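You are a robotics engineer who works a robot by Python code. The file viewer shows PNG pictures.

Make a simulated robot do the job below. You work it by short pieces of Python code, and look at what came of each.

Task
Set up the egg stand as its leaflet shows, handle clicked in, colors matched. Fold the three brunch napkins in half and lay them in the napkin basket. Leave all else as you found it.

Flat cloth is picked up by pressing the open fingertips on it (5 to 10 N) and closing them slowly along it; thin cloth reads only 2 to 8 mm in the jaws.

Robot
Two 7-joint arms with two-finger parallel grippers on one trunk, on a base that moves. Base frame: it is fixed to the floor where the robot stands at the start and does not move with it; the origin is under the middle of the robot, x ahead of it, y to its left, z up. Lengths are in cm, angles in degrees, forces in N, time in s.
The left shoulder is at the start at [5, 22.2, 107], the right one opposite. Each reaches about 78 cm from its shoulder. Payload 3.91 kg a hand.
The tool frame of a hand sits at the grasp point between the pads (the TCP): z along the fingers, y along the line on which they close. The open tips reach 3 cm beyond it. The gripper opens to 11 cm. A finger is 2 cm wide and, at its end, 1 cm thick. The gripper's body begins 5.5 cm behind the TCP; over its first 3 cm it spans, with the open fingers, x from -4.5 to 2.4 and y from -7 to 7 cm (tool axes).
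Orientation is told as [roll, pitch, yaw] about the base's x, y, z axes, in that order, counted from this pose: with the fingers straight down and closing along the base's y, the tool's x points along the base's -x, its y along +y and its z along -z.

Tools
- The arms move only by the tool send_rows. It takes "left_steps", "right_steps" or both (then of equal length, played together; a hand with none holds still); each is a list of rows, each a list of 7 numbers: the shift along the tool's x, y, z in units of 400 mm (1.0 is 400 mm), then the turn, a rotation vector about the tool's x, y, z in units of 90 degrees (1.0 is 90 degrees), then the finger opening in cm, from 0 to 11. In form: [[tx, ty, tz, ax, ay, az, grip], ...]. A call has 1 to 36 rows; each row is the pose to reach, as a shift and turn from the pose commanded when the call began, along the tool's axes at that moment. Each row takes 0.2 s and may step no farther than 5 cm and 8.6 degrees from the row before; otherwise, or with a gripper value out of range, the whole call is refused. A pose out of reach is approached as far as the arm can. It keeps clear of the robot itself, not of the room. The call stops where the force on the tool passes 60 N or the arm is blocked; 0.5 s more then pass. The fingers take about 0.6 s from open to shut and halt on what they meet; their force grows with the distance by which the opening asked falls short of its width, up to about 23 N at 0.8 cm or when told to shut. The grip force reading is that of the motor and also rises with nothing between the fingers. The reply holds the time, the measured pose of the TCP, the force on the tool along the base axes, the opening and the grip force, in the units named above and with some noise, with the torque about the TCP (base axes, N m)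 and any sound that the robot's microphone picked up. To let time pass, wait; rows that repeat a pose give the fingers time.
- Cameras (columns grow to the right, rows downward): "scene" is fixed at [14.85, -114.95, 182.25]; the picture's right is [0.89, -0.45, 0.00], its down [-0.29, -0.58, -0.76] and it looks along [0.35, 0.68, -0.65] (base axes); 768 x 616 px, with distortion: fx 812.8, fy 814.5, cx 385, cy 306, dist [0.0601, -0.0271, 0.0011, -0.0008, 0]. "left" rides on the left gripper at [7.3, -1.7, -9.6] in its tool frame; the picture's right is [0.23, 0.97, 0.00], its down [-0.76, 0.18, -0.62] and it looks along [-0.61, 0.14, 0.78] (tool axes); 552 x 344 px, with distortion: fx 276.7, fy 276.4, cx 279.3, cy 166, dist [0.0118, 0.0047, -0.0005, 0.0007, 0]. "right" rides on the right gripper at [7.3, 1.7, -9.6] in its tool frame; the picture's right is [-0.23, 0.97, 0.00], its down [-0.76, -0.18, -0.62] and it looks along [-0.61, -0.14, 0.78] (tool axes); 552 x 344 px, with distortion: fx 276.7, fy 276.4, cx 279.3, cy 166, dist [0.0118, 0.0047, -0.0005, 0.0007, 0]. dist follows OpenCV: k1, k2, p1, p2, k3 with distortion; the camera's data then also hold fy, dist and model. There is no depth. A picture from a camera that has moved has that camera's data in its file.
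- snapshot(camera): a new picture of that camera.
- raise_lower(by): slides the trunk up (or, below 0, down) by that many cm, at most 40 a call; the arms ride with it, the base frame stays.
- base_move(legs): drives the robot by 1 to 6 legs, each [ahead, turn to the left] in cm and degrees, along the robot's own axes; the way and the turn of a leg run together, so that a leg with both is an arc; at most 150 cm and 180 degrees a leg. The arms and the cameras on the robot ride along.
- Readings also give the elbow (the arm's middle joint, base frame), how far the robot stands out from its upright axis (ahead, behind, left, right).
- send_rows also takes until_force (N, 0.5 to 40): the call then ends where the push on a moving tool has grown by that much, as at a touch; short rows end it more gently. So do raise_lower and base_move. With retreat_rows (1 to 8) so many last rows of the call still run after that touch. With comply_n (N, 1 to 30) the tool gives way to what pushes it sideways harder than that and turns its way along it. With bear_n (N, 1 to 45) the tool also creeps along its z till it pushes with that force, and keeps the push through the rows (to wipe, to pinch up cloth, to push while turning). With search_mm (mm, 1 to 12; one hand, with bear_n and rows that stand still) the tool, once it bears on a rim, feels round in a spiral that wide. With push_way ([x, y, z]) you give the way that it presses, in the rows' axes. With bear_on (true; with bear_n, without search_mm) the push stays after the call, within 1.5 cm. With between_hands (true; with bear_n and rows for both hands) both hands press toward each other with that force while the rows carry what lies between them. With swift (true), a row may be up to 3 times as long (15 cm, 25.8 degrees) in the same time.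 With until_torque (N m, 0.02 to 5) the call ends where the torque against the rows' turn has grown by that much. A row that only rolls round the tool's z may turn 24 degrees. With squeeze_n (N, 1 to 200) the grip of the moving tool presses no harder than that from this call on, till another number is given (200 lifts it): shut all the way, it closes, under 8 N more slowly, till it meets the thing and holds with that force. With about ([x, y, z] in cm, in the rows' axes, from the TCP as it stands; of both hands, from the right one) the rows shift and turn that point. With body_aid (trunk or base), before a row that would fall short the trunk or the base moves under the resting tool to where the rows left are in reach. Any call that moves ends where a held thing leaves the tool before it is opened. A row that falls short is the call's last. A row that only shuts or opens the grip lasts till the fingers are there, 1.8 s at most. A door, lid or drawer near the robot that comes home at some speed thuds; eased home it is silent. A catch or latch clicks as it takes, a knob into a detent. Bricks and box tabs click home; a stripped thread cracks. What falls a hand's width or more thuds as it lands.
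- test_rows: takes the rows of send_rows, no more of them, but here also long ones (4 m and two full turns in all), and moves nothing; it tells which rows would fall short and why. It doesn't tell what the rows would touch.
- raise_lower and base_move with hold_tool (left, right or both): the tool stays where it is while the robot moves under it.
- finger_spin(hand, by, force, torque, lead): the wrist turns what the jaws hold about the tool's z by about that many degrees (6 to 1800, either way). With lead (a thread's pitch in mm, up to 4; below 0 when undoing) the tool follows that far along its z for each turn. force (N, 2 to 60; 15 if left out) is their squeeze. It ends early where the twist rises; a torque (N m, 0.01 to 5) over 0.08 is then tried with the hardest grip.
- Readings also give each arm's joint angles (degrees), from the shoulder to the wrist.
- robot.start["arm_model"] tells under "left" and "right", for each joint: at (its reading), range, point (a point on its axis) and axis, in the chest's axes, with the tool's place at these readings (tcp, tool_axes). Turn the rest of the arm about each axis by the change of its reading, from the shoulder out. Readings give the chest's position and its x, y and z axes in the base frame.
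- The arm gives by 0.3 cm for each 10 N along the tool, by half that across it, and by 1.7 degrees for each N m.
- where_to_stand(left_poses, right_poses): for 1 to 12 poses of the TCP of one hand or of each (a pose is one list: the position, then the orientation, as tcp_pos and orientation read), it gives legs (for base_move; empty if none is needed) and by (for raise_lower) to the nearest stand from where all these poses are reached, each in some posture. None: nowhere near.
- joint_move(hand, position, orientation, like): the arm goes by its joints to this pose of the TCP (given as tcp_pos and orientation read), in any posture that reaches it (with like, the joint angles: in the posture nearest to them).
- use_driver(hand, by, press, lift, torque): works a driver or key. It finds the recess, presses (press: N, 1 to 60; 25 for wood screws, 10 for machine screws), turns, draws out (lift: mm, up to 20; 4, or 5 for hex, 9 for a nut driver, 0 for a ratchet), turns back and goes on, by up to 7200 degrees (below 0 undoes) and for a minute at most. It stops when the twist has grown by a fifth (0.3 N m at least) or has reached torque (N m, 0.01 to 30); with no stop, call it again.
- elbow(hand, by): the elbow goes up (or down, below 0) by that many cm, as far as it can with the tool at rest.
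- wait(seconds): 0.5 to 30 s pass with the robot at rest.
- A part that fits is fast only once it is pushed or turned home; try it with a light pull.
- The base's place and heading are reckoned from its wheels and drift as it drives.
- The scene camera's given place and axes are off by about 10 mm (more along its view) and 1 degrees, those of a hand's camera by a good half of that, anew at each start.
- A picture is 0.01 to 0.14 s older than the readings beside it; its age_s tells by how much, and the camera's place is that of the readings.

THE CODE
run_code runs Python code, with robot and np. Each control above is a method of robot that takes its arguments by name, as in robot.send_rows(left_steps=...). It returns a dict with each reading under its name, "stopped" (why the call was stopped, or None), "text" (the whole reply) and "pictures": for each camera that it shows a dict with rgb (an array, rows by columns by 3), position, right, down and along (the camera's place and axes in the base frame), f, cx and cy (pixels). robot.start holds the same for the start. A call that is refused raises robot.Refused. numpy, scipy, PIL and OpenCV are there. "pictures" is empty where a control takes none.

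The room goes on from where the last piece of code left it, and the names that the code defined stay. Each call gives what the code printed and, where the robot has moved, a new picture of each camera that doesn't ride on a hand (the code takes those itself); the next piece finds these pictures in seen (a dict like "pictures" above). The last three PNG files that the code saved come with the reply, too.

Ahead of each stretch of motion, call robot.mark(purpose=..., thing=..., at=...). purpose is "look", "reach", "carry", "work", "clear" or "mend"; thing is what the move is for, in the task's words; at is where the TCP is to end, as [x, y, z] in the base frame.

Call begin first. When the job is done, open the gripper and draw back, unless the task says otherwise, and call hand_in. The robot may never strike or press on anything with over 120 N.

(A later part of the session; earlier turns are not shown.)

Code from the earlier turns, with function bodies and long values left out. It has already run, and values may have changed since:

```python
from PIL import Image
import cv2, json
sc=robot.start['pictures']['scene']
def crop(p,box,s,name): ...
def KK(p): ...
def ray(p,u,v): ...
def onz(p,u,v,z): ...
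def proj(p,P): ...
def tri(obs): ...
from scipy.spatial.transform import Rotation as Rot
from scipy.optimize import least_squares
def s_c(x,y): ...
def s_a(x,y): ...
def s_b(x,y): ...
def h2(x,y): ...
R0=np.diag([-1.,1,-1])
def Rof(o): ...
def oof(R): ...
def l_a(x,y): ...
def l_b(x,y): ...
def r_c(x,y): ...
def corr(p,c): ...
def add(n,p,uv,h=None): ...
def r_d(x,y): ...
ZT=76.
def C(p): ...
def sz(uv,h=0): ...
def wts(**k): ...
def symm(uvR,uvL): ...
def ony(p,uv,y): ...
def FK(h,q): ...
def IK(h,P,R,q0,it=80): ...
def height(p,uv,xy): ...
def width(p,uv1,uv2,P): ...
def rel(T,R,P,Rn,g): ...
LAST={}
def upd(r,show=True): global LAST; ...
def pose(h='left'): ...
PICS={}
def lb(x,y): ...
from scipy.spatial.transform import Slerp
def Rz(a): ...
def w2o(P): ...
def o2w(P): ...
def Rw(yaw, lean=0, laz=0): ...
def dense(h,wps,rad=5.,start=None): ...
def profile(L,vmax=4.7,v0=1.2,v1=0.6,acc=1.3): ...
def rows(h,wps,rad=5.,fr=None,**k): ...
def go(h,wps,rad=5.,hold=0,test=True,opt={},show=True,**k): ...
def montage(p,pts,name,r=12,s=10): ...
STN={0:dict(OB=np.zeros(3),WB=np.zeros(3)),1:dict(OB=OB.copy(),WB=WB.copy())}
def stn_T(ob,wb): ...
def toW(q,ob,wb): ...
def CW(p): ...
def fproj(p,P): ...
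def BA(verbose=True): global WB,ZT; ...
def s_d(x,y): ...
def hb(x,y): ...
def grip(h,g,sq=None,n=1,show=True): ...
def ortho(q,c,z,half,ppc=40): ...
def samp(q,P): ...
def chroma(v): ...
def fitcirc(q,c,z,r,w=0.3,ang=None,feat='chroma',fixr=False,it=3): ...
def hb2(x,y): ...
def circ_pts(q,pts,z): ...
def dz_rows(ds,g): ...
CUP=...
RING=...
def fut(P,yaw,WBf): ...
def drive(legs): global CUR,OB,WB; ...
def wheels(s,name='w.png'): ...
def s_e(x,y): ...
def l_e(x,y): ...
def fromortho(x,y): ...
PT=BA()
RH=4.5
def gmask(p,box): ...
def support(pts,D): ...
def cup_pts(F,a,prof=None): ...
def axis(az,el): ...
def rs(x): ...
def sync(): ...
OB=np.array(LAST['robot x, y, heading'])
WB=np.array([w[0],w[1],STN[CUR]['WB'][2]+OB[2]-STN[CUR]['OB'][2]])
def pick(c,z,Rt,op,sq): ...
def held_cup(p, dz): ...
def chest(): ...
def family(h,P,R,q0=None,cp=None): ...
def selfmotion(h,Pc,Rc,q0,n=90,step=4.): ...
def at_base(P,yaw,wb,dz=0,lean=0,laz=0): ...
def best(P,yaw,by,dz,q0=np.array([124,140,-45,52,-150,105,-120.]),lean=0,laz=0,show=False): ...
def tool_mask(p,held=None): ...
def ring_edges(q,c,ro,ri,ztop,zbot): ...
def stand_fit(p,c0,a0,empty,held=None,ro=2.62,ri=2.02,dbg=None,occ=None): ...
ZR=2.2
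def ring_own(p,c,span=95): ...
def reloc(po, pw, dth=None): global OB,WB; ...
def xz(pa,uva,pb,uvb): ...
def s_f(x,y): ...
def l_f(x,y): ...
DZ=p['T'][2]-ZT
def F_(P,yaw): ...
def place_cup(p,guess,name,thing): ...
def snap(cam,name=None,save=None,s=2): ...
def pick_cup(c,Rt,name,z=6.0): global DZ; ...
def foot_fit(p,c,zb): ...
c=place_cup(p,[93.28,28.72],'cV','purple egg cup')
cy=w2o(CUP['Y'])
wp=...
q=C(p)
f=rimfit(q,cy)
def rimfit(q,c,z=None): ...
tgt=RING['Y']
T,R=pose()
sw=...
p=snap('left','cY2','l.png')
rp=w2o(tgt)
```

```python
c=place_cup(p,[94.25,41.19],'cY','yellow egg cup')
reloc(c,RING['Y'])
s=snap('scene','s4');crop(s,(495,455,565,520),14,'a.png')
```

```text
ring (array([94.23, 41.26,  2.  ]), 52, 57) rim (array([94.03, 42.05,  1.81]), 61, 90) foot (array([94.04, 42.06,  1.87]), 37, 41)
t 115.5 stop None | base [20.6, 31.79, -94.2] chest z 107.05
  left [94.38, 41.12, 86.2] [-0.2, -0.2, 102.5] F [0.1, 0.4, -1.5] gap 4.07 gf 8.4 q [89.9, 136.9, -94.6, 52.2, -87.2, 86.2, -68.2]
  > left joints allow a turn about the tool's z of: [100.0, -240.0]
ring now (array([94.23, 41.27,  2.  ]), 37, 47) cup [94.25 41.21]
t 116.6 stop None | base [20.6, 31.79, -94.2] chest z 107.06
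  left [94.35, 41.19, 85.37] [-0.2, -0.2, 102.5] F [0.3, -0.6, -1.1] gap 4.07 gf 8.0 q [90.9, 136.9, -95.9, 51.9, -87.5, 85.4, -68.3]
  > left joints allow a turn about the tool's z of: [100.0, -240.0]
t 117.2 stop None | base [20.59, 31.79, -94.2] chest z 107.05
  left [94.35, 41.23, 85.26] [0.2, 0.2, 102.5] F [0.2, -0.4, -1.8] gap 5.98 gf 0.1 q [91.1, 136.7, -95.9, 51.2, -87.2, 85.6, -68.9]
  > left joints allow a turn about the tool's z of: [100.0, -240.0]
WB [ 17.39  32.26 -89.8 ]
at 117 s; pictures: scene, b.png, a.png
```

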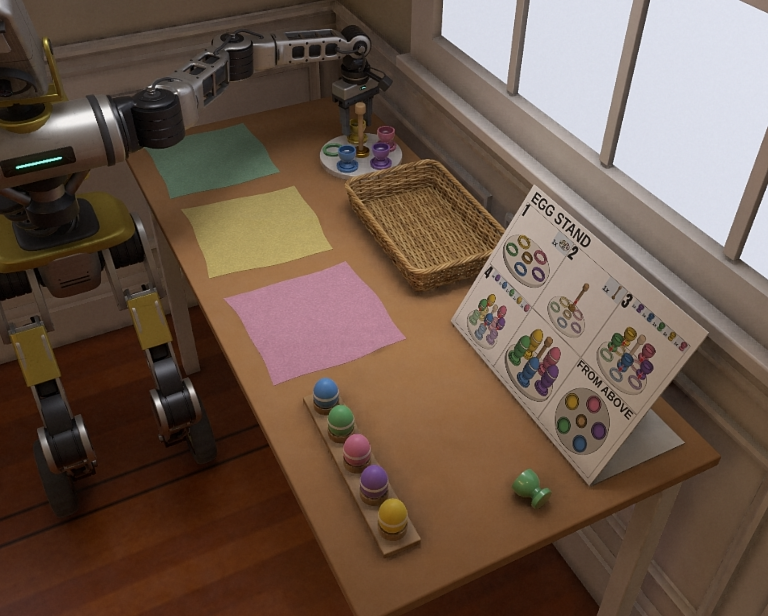

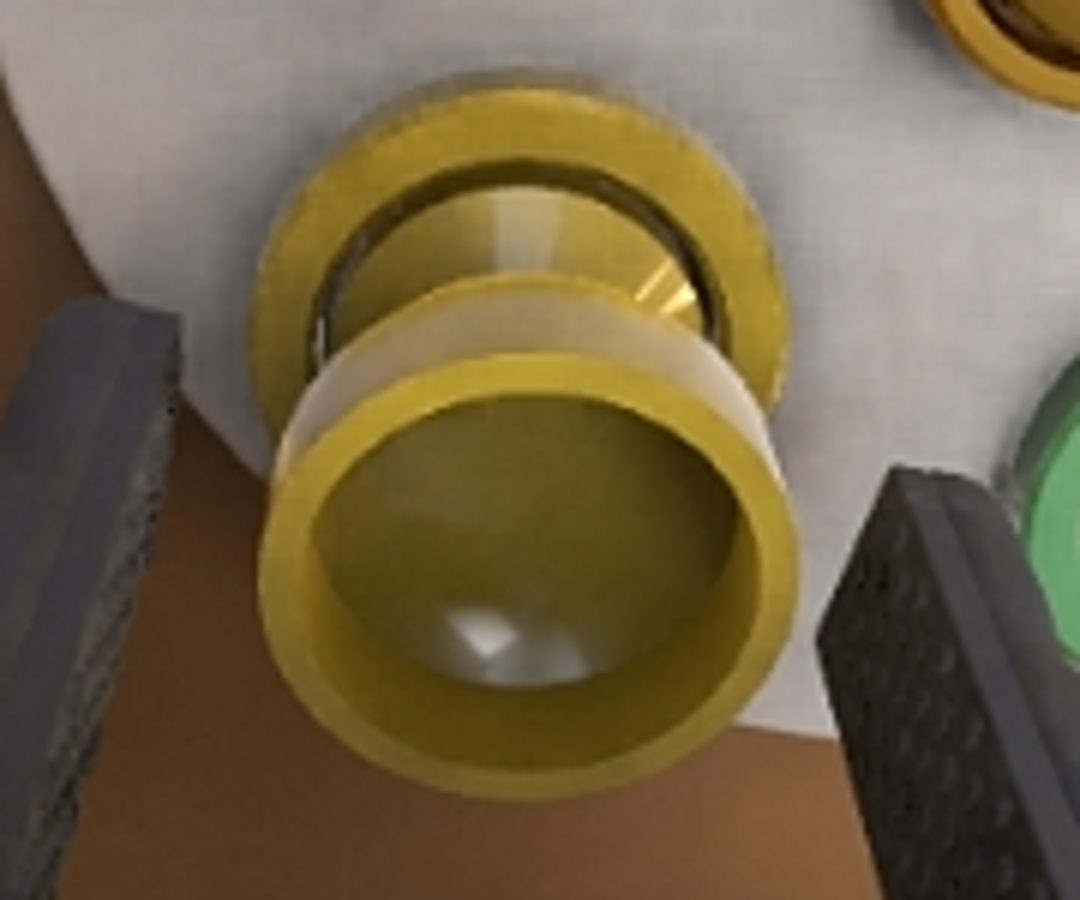

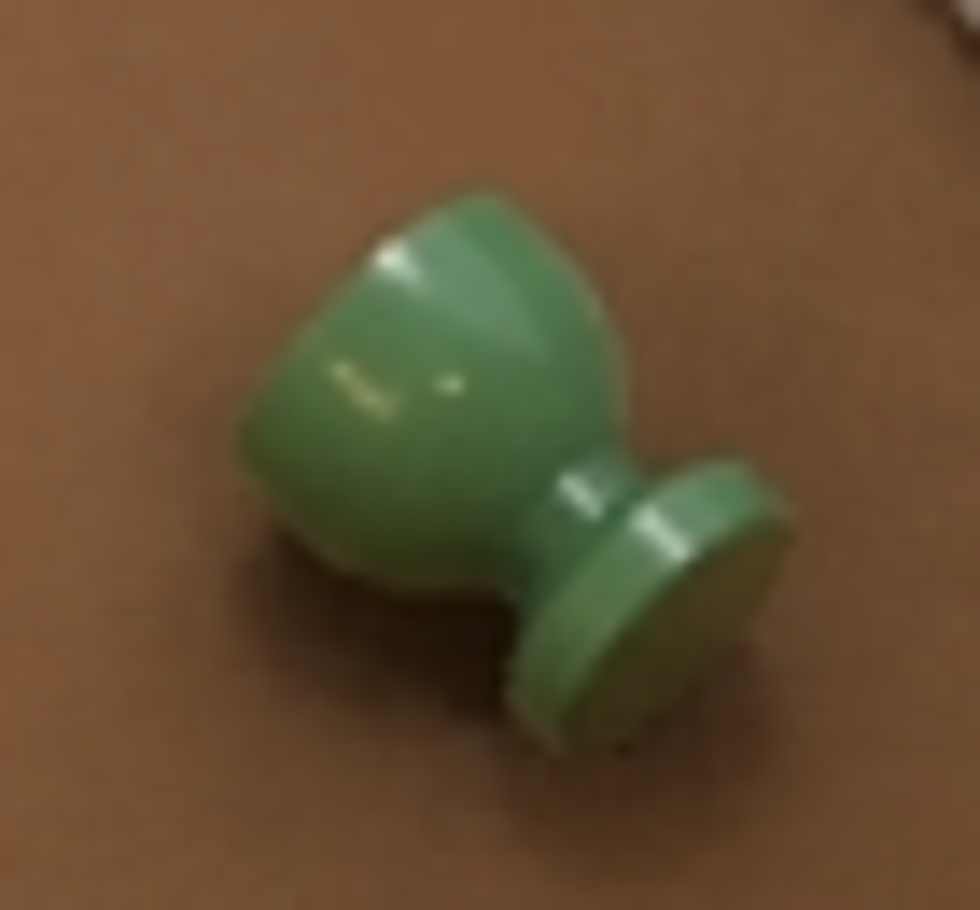

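```python
def s_g(x,y): return (495+x/14-.5,455+y/14-.5)
def l_g(x,y): return (150+x/7-.5,y/7-.5)
ms=[s_g(*x) for x in[(485,187),(237,437),(375,255),(300,335),(798,515),(567,757),(720,668),(580,270),(300,520)]]
mh=[l_g(*x) for x in[(127,338),(592,16),(350,160),(987,650),(530,953),(760,872),(640,930),(405,800),(900,475)]]
qh=toW(C(PICS['cG2']),STN[2]['OB'],STN[2]['WB']);print(STN[2])
def hd(q,P,pts):
    h=cv2.convexHull(fproj(q,P).astype(np.float32));return np.array([cv2.pointPolygonTest(h,(float(u),float(v)),True) for u,v in pts])
PROF=[(0,1.85),(0.7,1.85),(2.6,1.6),(3.3,1.95),(4.5,2.1)]
def rs(x):
    P=cup_pts(x[:3],axis(x[3],x[4]));return np.r_[hd(qh,P,mh),2*hd(C(sc),P,ms)]
o=least_squares(rs,[69.6,-61.1,ZT+2,104,5],loss='soft_l1',diff_step=1e-4);print(o.x-[0,0,ZT,0,0],o.fun)
GF=o.x[:3];GA=axis(*o.x[3:5]);P=cup_pts(GF,GA);print('lowest',[round(P[i*60:(i+1)*60,2].min()-ZT,2) for i in range(5)],'rim centre',GF+4.5*GA)
```

```text
{'OB': array([ 18.2 ,  -1.48, -94.2 ]), 'WB': array([ 17.56,  -1.85, -89.86])}
[ 69.61 -61.27   1.98 103.1    5.07] [ 1.41  0.07 -0.95  0.54 -0.14 -0.17  0.01 -1.16 -0.67 -0.02 -0.76 -0.12 -0.21  0.29 -0.68 -2.39  0.04  0.16]
lowest [np.float64(0.14), np.float64(0.2), np.float64(0.61), np.float64(0.33), np.float64(0.28)] rim centre [ 68.59 -56.9   80.09]
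at 117 s; pictures: none, as the robot has not moved
```

```python
def Wl(yaw,lean=0,laz=0):
    ax=np.array([np.sin(np.radians(laz)),-np.cos(np.radians(laz)),0]);return Rot.from_rotvec(ax*np.radians(lean)).as_matrix()@Rz(yaw)@R0
def futR(P,Rwld,WBf):
    P=np.array(P,float);D=Rz(WB[2]-WBf[2]);Q=D@(P-[WBf[0],WBf[1],0])+[WB[0],WB[1],0]
    return w2o(Q),Rz(OB[2]-WB[2])@D@Rwld
print(Wl(103,55,283)[:,2],Wl(103,55,283)[:,0])
WBf=np.array([17.5,12.8,-90]);az=103.
Gp=np.array([*(GF+4.0*GA)[:2],ZT+2.1]);Rp=Wl(az,55,az+180);Tp=Gp-1.7*Rp[:,2];pre=Tp-6*Rp[:,2]+[0,0,2]
T,R=pose()
app=[(T+[0,0,12],R,6.0),(w2o([84,25,ZT+19.5]),Rw(105),6.5),(w2o([75,-5,ZT+17]),Rw(104,20,283),7.2),(*futR(pre,Rp,WBf),7.2)]
Gs=np.array([63,-32,ZT+4.0]);Rs_=Wl(az,31,az)
rest=[futR(Tp,Rp,WBf),futR(Tp+[0,2,5],Rp,WBf),futR([65.5,-42,ZT+10],Wl(az,12,az+180),WBf),futR(Gs-1.7*Rs_[:,2]+[0,0,2],Rs_,WBf),futR(Gs-1.7*Rs_[:,2],Rs_,WBf),futR(Gs+[0,0,2],Wl(az),WBf),
      futR(Gs+[0,0,10],Wl(az),WBf),futR([88,10,ZT+18],Wl(140),WBf),futR(RING['G']+[0,-6,20],Wl(170),WBf),futR(RING['G']+[0,0,17],Wl(178),WBf),futR(RING['G']+[0,0,7.6],Wl(178),WBf)]
print(robot.test_rows(left_steps=rows('left',app,rad=6))['text'],len(rows('left',app,rad=6)))
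allw=app+[(w[0],w[1],7.2) for w in rest]
def test_wps(h,wps,sub=2):
    T,R=pose(h);rw=[];Pp,Rp_=T,R
    for w in wps:
        sl=Slerp([0,1],Rot.from_matrix(np.array([Rp_,w[1]])))
        for k in range(1,sub+1): rw.append([float(a) for a in rel(T,R,Pp+(np.array(w[0])-Pp)*k/sub,sl(k/sub).as_matrix(),5)])
        Pp,Rp_=np.array(w[0],float),w[1]
    return robot.test_rows(**{h+'_steps':rw})['text']
print(test_wps('left',allw))
```

```text
[ 0.18 -0.8  -0.57] [ 0.13 -0.56  0.82]
every row is in reach 24
left hand would fall short: row 26 (row 26: joint 2, 6 at its end (1 is at the shoulder); short by 7.4 cm and 8.0 degrees; another posture of the arm reaches the last pose; with body_aid the robot looks for a place from which the rows are in reach)
at 117 s; pictures: scene
```

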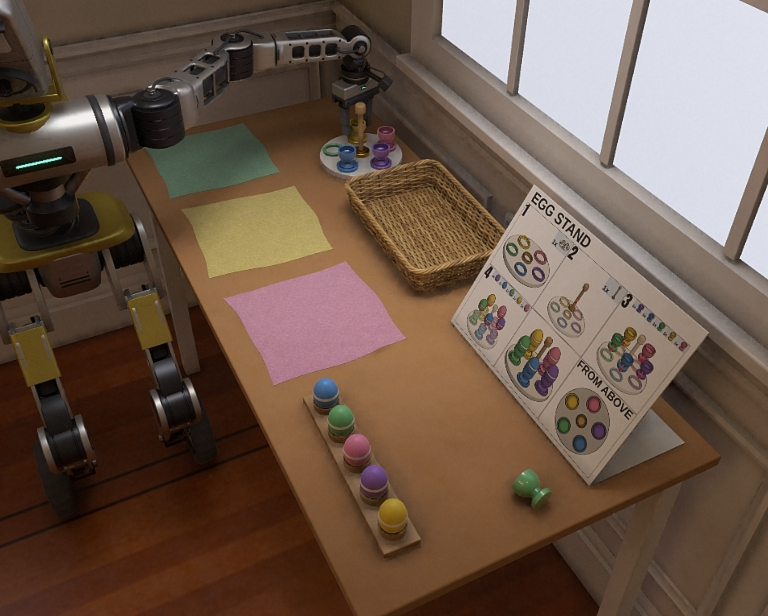

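```python
robot.mark(purpose='mend',thing='green egg cup',at=list(w2o(Tp)))
go('left',app,rad=6)
print(LAST['left_elbow'])
drive([[WB[1]-12.8+.3,0]])
p=snap('left','gR0','l.png')
s=snap('scene','s5');crop(s,(420,380,620,530),6,'a.png')
```

```text
t 122.5 stop None | base [20.59, 31.79, -94.2] chest z 107.05
  left [65.7, -35.84, 85.92] [-0.4, 54.6, 98.4] F [0.3, 1.2, -0.3] gap 7.18 gf 0.0 q [66.2, 60.1, -72.2, 66.8, -128.1, 32.8, 35.3]
  > left joints allow a turn about the tool's z of: [250.0, -180.0]
[66.1, 7.9, 101.0]
t 124.4 stop None | base [19.31, 12.64, -94.4] chest z 107.05
  left [64.15, -55.02, 85.94] [-0.5, 54.7, 98.2] F [-0.3, 0.3, -0.8] gap 7.18 gf 0.2 q [66.1, 60.2, -72.1, 66.9, -128.4, 32.7, 35.6]
WB guess [ 17.58  13.07 -90.  ]
at 124 s; pictures: scene, l.png, a.png
```

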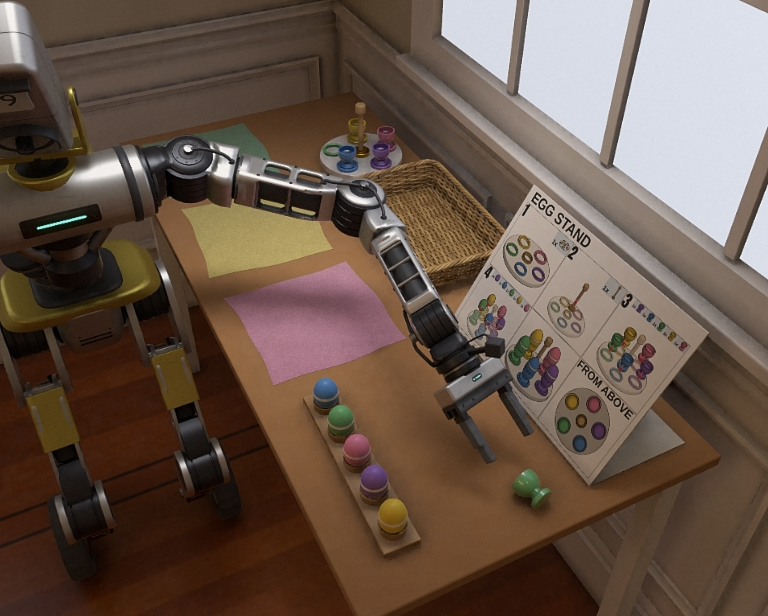

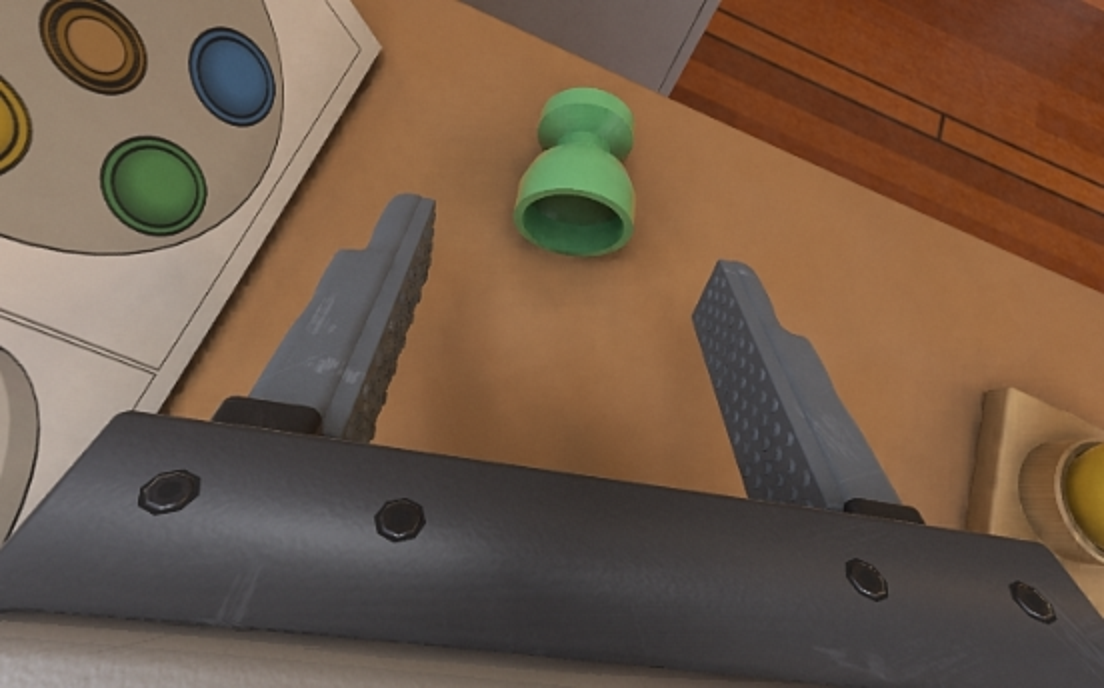

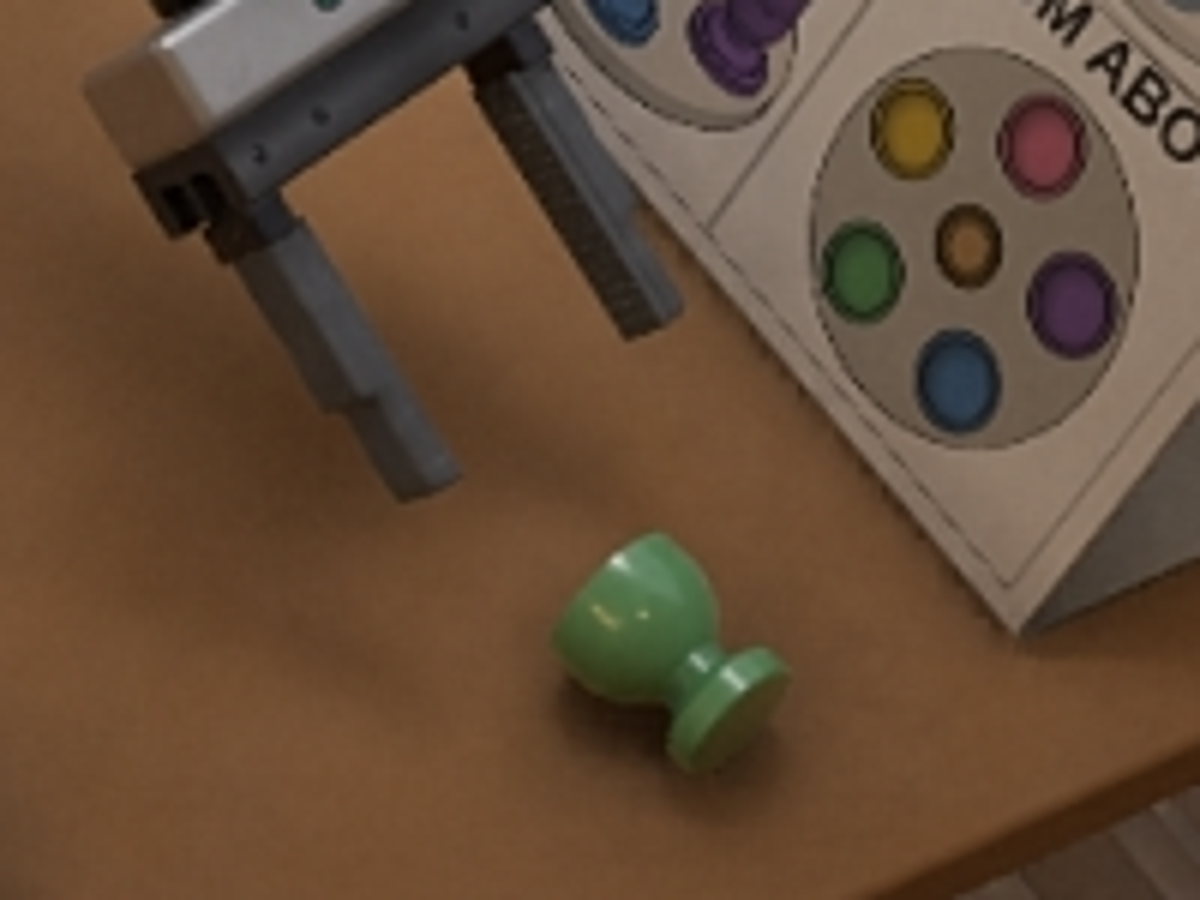

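```python
p=PICS['gR0'];q=C(p)
a=onz(q,*h2(361,50),PT['lfi'][2]);b=onz(q,*h2(232,76),PT['lfb'][2]);print(a,w2o(PT['lfi']),b,w2o(PT['lfb']))
crop(p,(245,35,330,135),12,'a.png')
```

```text
[ 74.04 -65.41  78.87] [ 74.41 -65.52  78.87] [ 75.85 -60.9   81.46] [ 76.1  -61.1   81.46]
at 124 s; pictures: a.png
```

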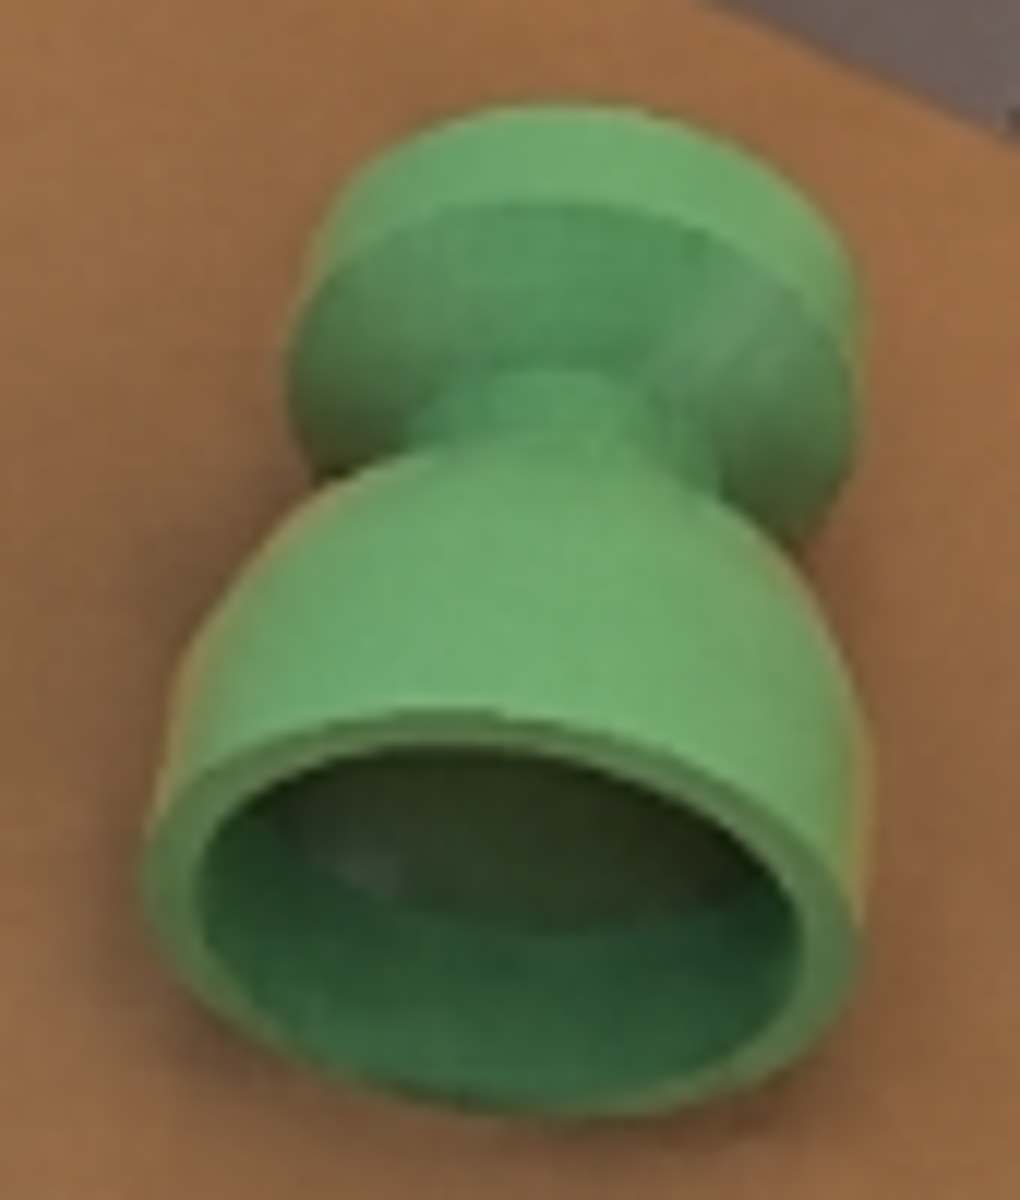

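```python
def l_h(x,y): return (245+x/12-.5,35+y/12-.5)
feats=[((4.5,1.81),[(193,885),(240,805),(330,757),(450,742),(600,765),(720,830),(803,935),(770,1020),(680,1075),(230,975)]),
       ((4.5,2.1),[(142,885),(200,782),(320,722),(450,707),(620,735),(780,828),(858,950),(810,1055),(600,1122),(400,1100),(200,1000)]),
       ((0,1.85),[(350,195),(440,125),(560,102),(700,135),(820,230)]),
       ((0.7,1.85),[(286,380),(330,280),(430,218),(550,200),(700,230),(810,310),(857,420)])]
def circ_d(q,F,a,h,r,pts):
    a=a/np.linalg.norm(a);u=np.cross(a,[0.3,0.1,1]);u/=np.linalg.norm(u);v=np.cross(a,u);t=np.radians(np.arange(0,360,2))
    uv=fproj(q,F+h*a+r*(np.outer(np.cos(t),u)+np.outer(np.sin(t),v))).astype(np.float32)
    return np.array([cv2.pointPolygonTest(uv,(float(x),float(y)),True) for x,y in pts])
def rs(x):
    F=x[:3];a=axis(x[3],x[4]);return np.concatenate([circ_d(q,F,a,h,r,[l_h(*k) for k in pts]) for (h,r),pts in feats]+[[(F[2]-ZT-1.87)/.3]])
o=least_squares(rs,np.r_[w2o(GF),99,4],diff_step=1e-4);print(o.x-[0,0,ZT,0,0],np.abs(o.fun).max(),w2o(GF))
Fo=o.x[:3];Ao=axis(*o.x[3:5]);azo,elo=o.x[3:5];print('rim centre',Fo+4.5*Ao-[0,0,ZT])
Rg=Wl(azo,55,azo+180);Go=Fo+4.15*Ao;Tg=Go-1.7*Rg[:,2];print(Tg,(Tg+Rg@[-1,0,3])[2]-ZT)
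print(robot.test_rows(left_steps=rows('left',[(Tg-3*Rg[:,2]+[0,0,.3],Rg,7.2),(Tg,Rg,7.2)],rad=2,vmax=2.5))['text'])
```

```text
[ 65.09 -65.35   1.69  97.46   5.17] 0.7512231470091024 [ 65.48 -65.47  79.69]
rim centre [ 64.51 -60.9    2.1 ]
[ 64.37 -59.87  80.75] 0.5003416339075528
every row is in reach
at 124 s; pictures: scene
```

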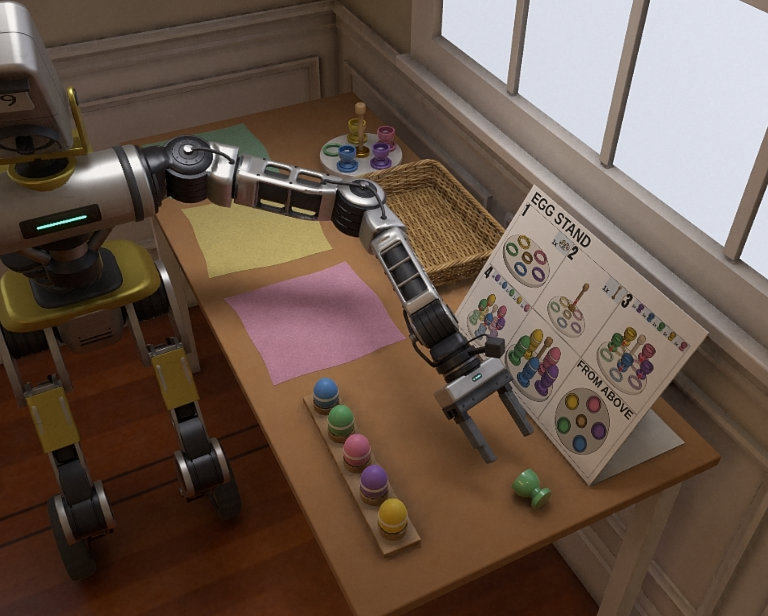

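```python
r=go('left',[(Tg-3*Rg[:,2]+[0,0,.4],Rg,7.2),(Tg+[0,0,.05],Rg,7.2)],rad=2,vmax=2.5,opt=dict(until_force=7))
p=snap('left','gR1');q=C(p)
im=cv2.resize(p['rgb'],None,fx=2,fy=2,interpolation=cv2.INTER_CUBIC)
for uv in fproj(q,cup_pts(Fo,Ao,[(0,1.85),(4.5,2.1)]))[::2]: cv2.circle(im,tuple(int(a) for a in np.round(uv*2+.5)),1,(255,0,0),-1)
Image.fromarray(im).save('l.png');print(p['R'].T@(Fo+4.5*Ao-p['T']))
```

```text
t 127.7 stop None | base [19.3, 12.59, -94.4] chest z 107.06
  left [64.34, -59.89, 80.79] [0.2, 55.1, 97.8] F [0.6, -0.1, -0.3] gap 7.18 gf 0.0 q [66.2, 44.1, -72.2, 38.0, -110.5, 22.4, 11.4]
  > left joints allow a turn about the tool's z of: [190.0, -170.0]
[-0.22 -0.03  1.4 ]
at 128 s; pictures: scene, l.png
```

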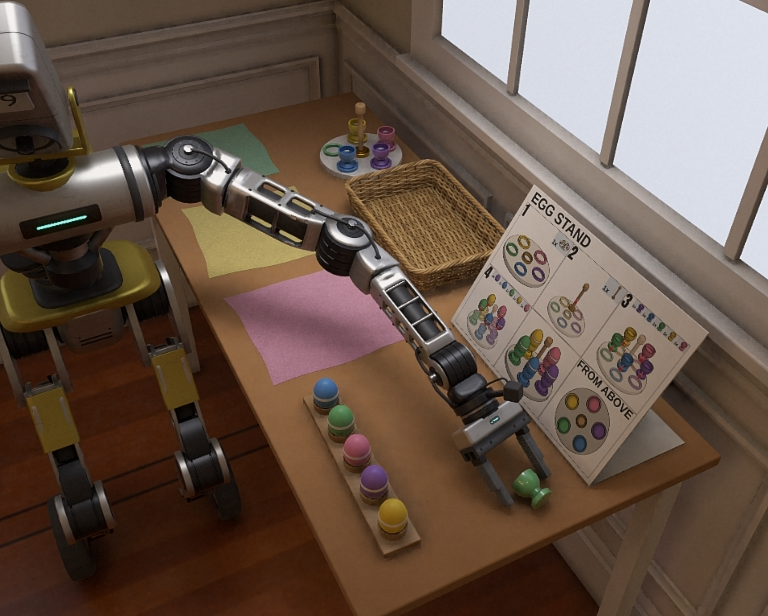

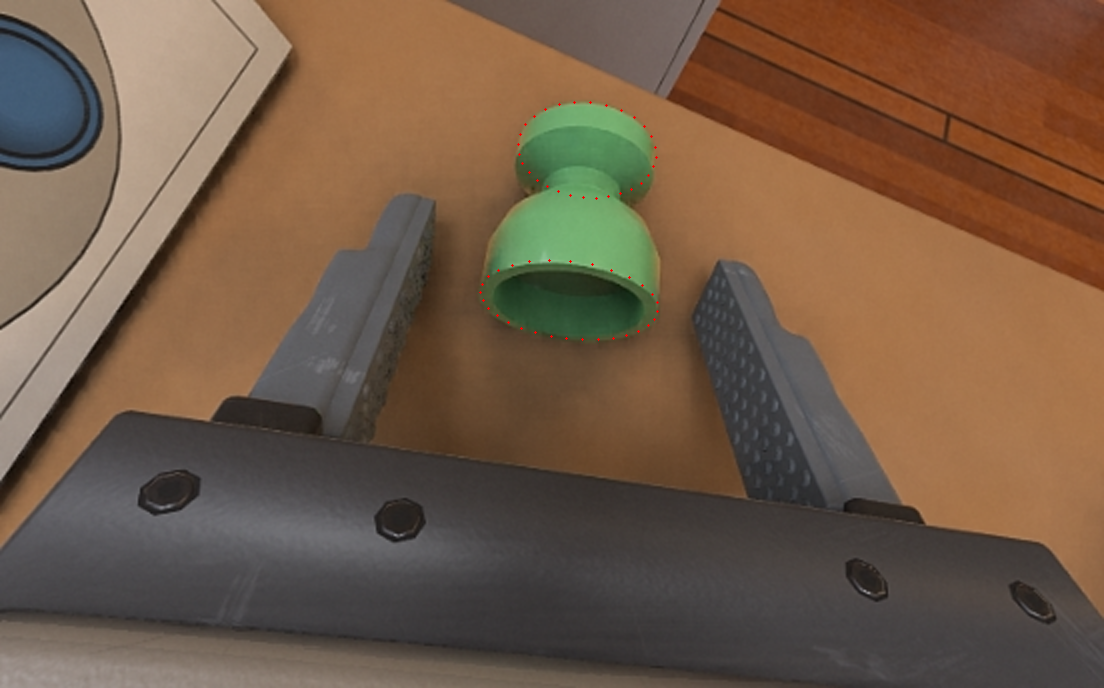

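```python
grip('left',0,sq=14);assert 3.8<LAST['left_finger_gap']<4.4
p=snap('left','gR2');T,R=p['T'],p['R']
Ft=R.T@(Fo-T);At=R.T@axis(azo,4.0);Ft[1]=0;At[1]=0;At/=np.linalg.norm(At);beta=np.degrees(np.arccos(-At[2]));print(Ft,At,beta)
Rs_=Wl(azo,beta,azo);print(Rs_@At)
spot=w2o([63,-33,ZT]);Ts=spot-Rs_@Ft
wp=[(T+[-.3,1.5,4],R),(w2o([66,-46,ZT+11]),Wl(azo,15,azo+180)),(Ts+[0,0,4.5],Rs_),(Ts+[0,0,1.5],Rs_)]
go('left',wp,rad=4,vmax=3.6)
p=snap('left','gR3');q=C(p);T,R=p['T'],p['R']
im=cv2.resize(p['rgb'],None,fx=2,fy=2,interpolation=cv2.INTER_CUBIC)
for uv in fproj(q,cup_pts(T+R@Ft,R@At,[(0,1.85),(4.5,2.1)]))[::2]: cv2.circle(im,tuple(int(a) for a in np.round(uv*2+.5)),1,(255,0,0),-1)
Image.fromarray(im).save('l.png');crop(p,(230,40,345,185),8,'a.png')
```

```text
t 129.5 stop None | base [19.3, 12.59, -94.4] chest z 107.06
  left [64.32, -59.92, 80.81] [0.3, 55.2, 97.9] F [0.4, -0.1, -0.3] gap 4.05 gf 13.5 q [66.2, 44.1, -72.2, 37.9, -110.5, 22.4, 11.3]
  > left joints allow a turn about the tool's z of: [190.0, -170.0]
[1.97 0.   5.31] [-0.51  0.   -0.86] 30.79903994003872
[0. 0. 1.]
t 133.9 stop None | base [19.3, 12.59, -94.4] chest z 107.18
  left [61.28, -37.77, 84.78] [-0.1, -31.0, 97.2] F [0.8, 0.7, -1.9] gap 4.03 gf 13.0 q [85.3, 39.9, -97.6, 28.4, -82.6, 112.8, -0.4]
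  > left joints allow a turn about the tool's z of: [170.0, -170.0]
at 134 s; pictures: scene, l.png, a.png
```

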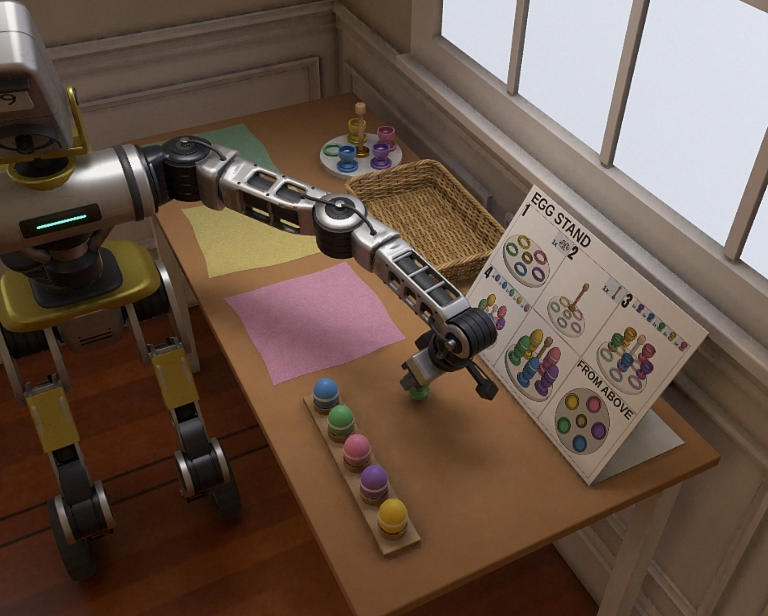

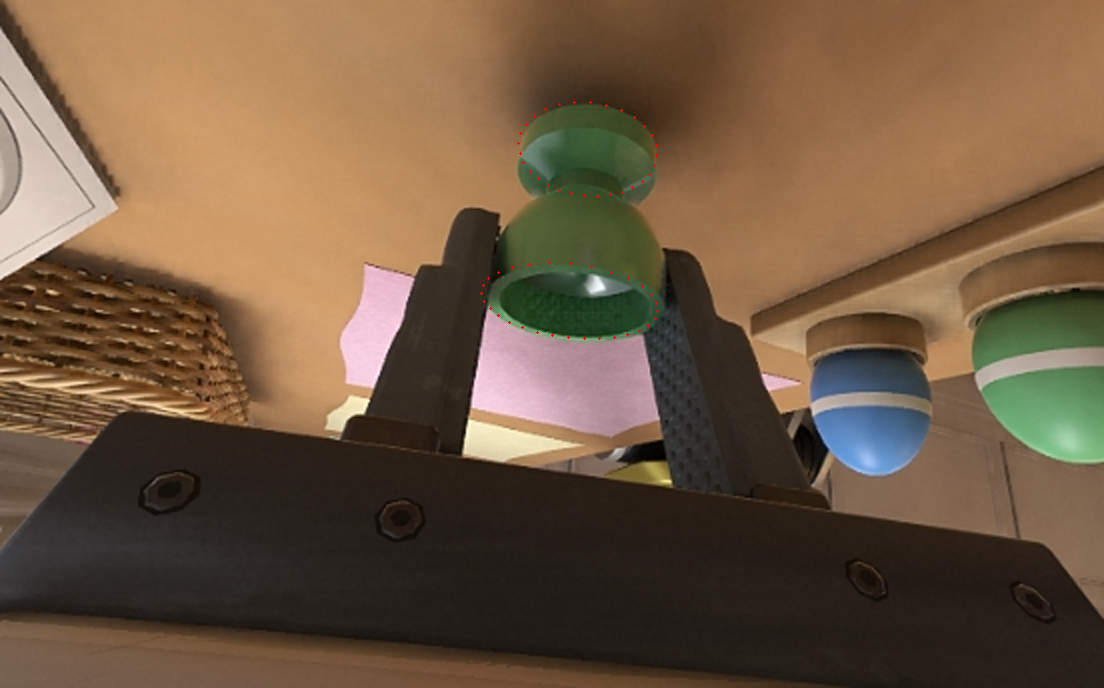

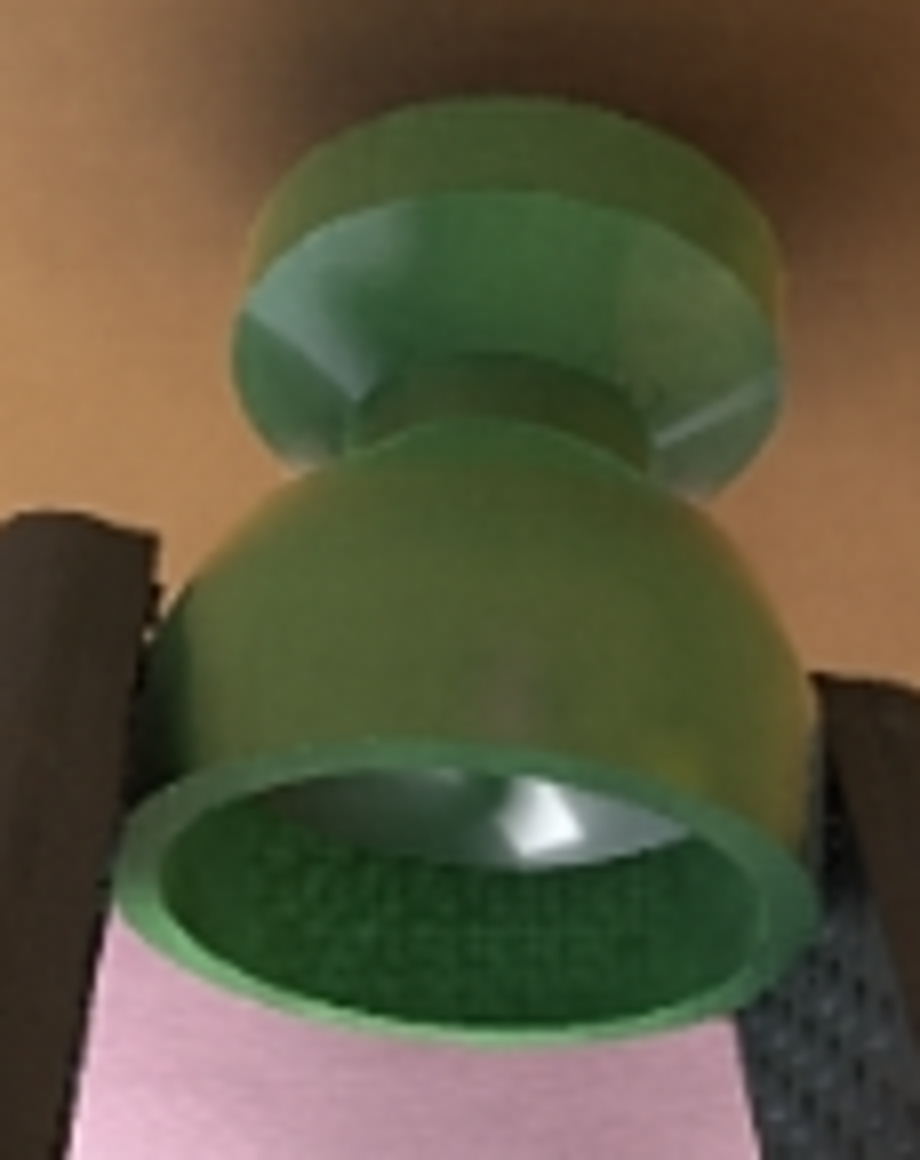

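```python
T,R=pose();Ts2=Ts+[-.3,1.2,0]
r=go('left',[(Ts2+[0,0,.6],Rs_),(Ts2+[0,0,-.08],Rs_)],rad=.4,vmax=.6,v0=.6,v1=.2,opt=dict(until_force=6))
T,R=pose();cf=T+R@Ft;print('foot',cf-[0,0,ZT])
assert abs(cf[2]-ZT)<.25
grip('left',7.2,sq=200,show=False)
Rv=Wl(azo);go('left',[([cf[0],cf[1],ZT+6.0],Rv,7.2)],vmax=4,v0=2.5,v1=1.5)
p=snap('left','gR4','l.png');a,b=rimfit(C(p),cf);off=p['R'].T@(np.r_[b[0][:2],p['T'][2]]-p['T']);print('offset before closing',off,b)
```

```text
t 135.1 stop None | base [19.31, 12.59, -94.4] chest z 107.2
  left [60.94, -36.6, 83.47] [-0.2, -31.0, 97.8] F [1.5, 0.5, 3.6] gap 4.03 gf 13.3 q [83.9, 44.5, -96.7, 37.4, -81.4, 110.8, 4.9]
  > left joints allow a turn about the tool's z of: [170.0, -160.0]
foot [ 60.82 -35.56   0.2 ]
t 137.7 stop None | base [19.3, 12.59, -94.4] chest z 107.18
  left [60.81, -35.51, 83.52] [0.4, 0.2, 97.5] F [1.0, 1.1, -1.1] gap 7.22 gf 0.1 q [84.9, 71.4, -92.2, 84.6, -90.7, 82.6, 25.1]
  > left joints allow a turn about the tool's z of: [190.0, -140.0]
offset before closing [0.15 0.05 0.  ] (array([ 60.78, -35.67,   1.81]), 81, 90)
at 138 s; pictures: scene, l.png
```

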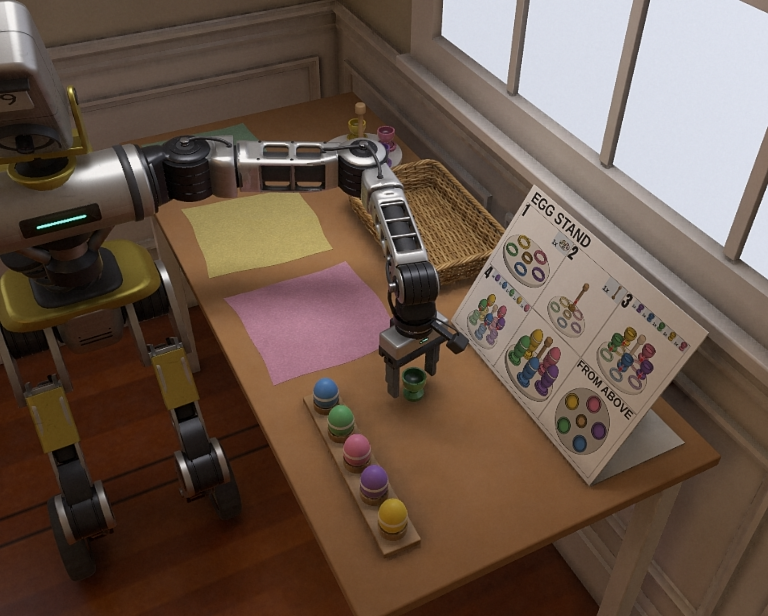

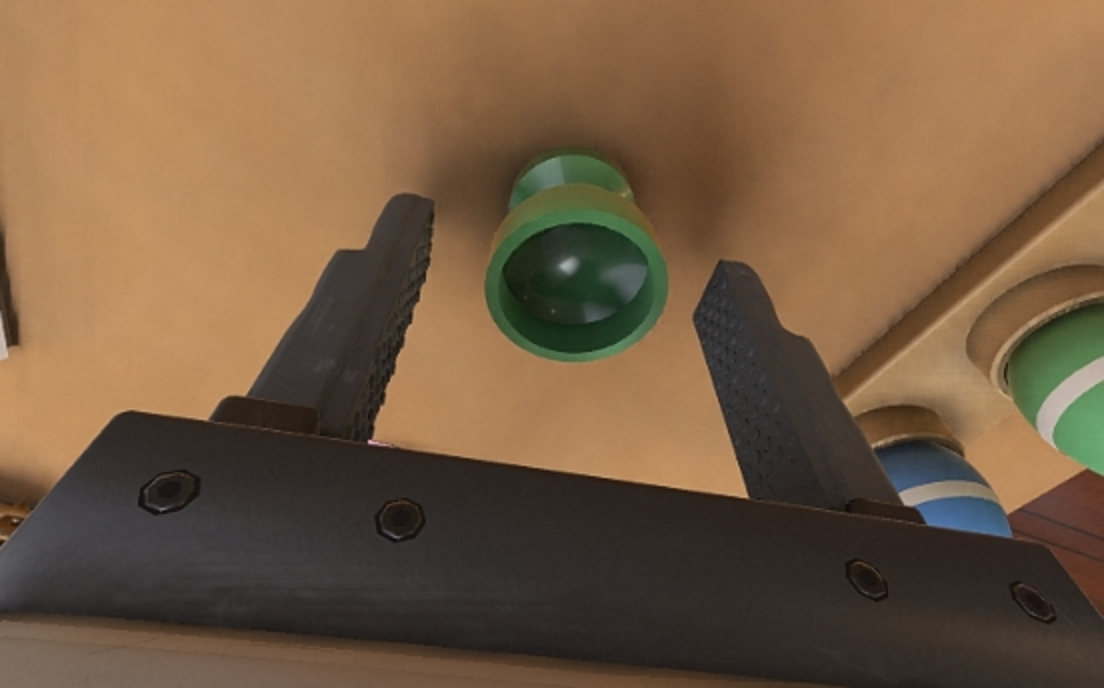

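```python
grip('left',0,sq=10);assert 3.9<LAST['left_finger_gap']<4.3
p=snap('left','cG5');DZ=p['T'][2]-ZT;print(DZ,held_cup(p,DZ))
reloc([74.04,-65.41],PT['lfi']+[-.05,.03,0])
tgt=RING['G'];T,R=pose();cands={}
for k,(mid,m2,zz) in enumerate([([72,-14],[92,12],16.3),([74,-16],[94,14],16.3),([70,-10],[88,12],16.3),([76,-18],[93,18],15.5)]):
    sw=[(T+[0,0,6.5],R),(w2o([*mid,ZT+zz]),Rw(115)),(w2o([*m2,ZT+zz]),Rw(140)),(w2o([83,35,ZT+zz]),Rw(170)),(w2o(tgt+[-.2,0,15]),Rw(178)),(w2o(tgt+[-.2,0,1.6+DZ+3.2]),Rw(178))]
    cands[k]=sw;print(k,robot.test_rows(left_steps=rows('left',sw+[(w2o(tgt+[.3,.5,7.3]),Rw(178))],rad=7))['text'])
```

```text
t 140.0 stop None | base [19.3, 12.59, -94.4] chest z 107.18
  left [60.82, -35.52, 83.52] [0.4, 0.2, 97.5] F [1.1, 1.1, -1.2] gap 4.05 gf 8.5 q [84.9, 71.4, -92.1, 84.6, -90.7, 82.5, 25.1]
  > left joints allow a turn about the tool's z of: [190.0, -140.0]
5.809841807777872 ((array([ 60.71, -35.68,   1.82]), 64, 90), array([0.14, 0.12, 1.31]))
WB [ 17.91  12.97 -90.  ]
0 every row is in reach
1 every row is in reach
2 every row is in reach
3 every row is in reach
at 140 s; pictures: scene
```

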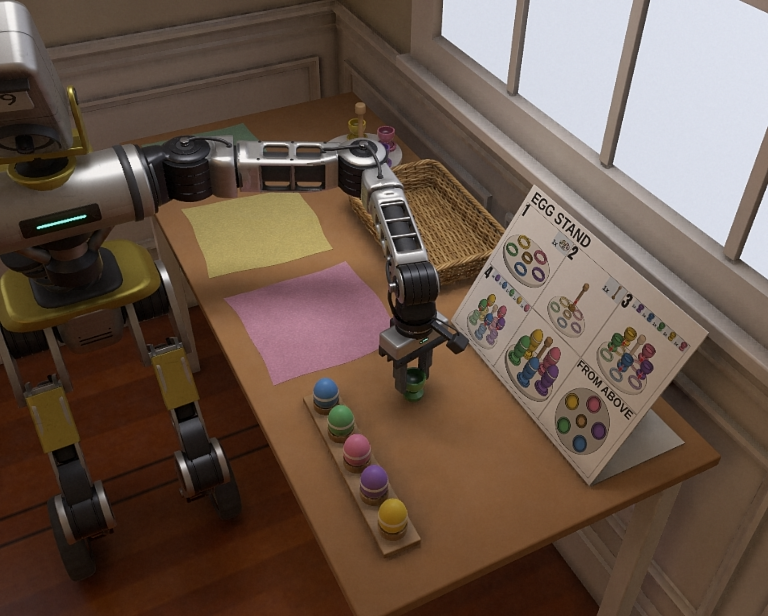

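```python
robot.mark(purpose='carry',thing='green egg cup',at=list(w2o(tgt+[0,0,1.6+DZ])))
go('left',cands[2],rad=7,vmax=4.2)
p=snap('left','cG6','l.png')
rp=w2o(tgt);Image.fromarray(ortho(C(p),rp,ZT+ZR,5,100)).save('b.png');print(rp)
```

```text
t 147.2 stop None | base [19.3, 12.59, -94.4] chest z 107.25
  left [86.22, 39.32, 88.31] [-0.2, 0.2, 173.3] F [0.4, -0.5, -2.1] gap 4.03 gf 8.4 q [67.0, 143.0, -136.6, 41.8, -29.3, 71.0, -33.0]
  > left joints allow a turn about the tool's z of: [140.0, -210.0]
[86.15 39.41 77.68]
at 147 s; pictures: scene, l.png, b.png
```

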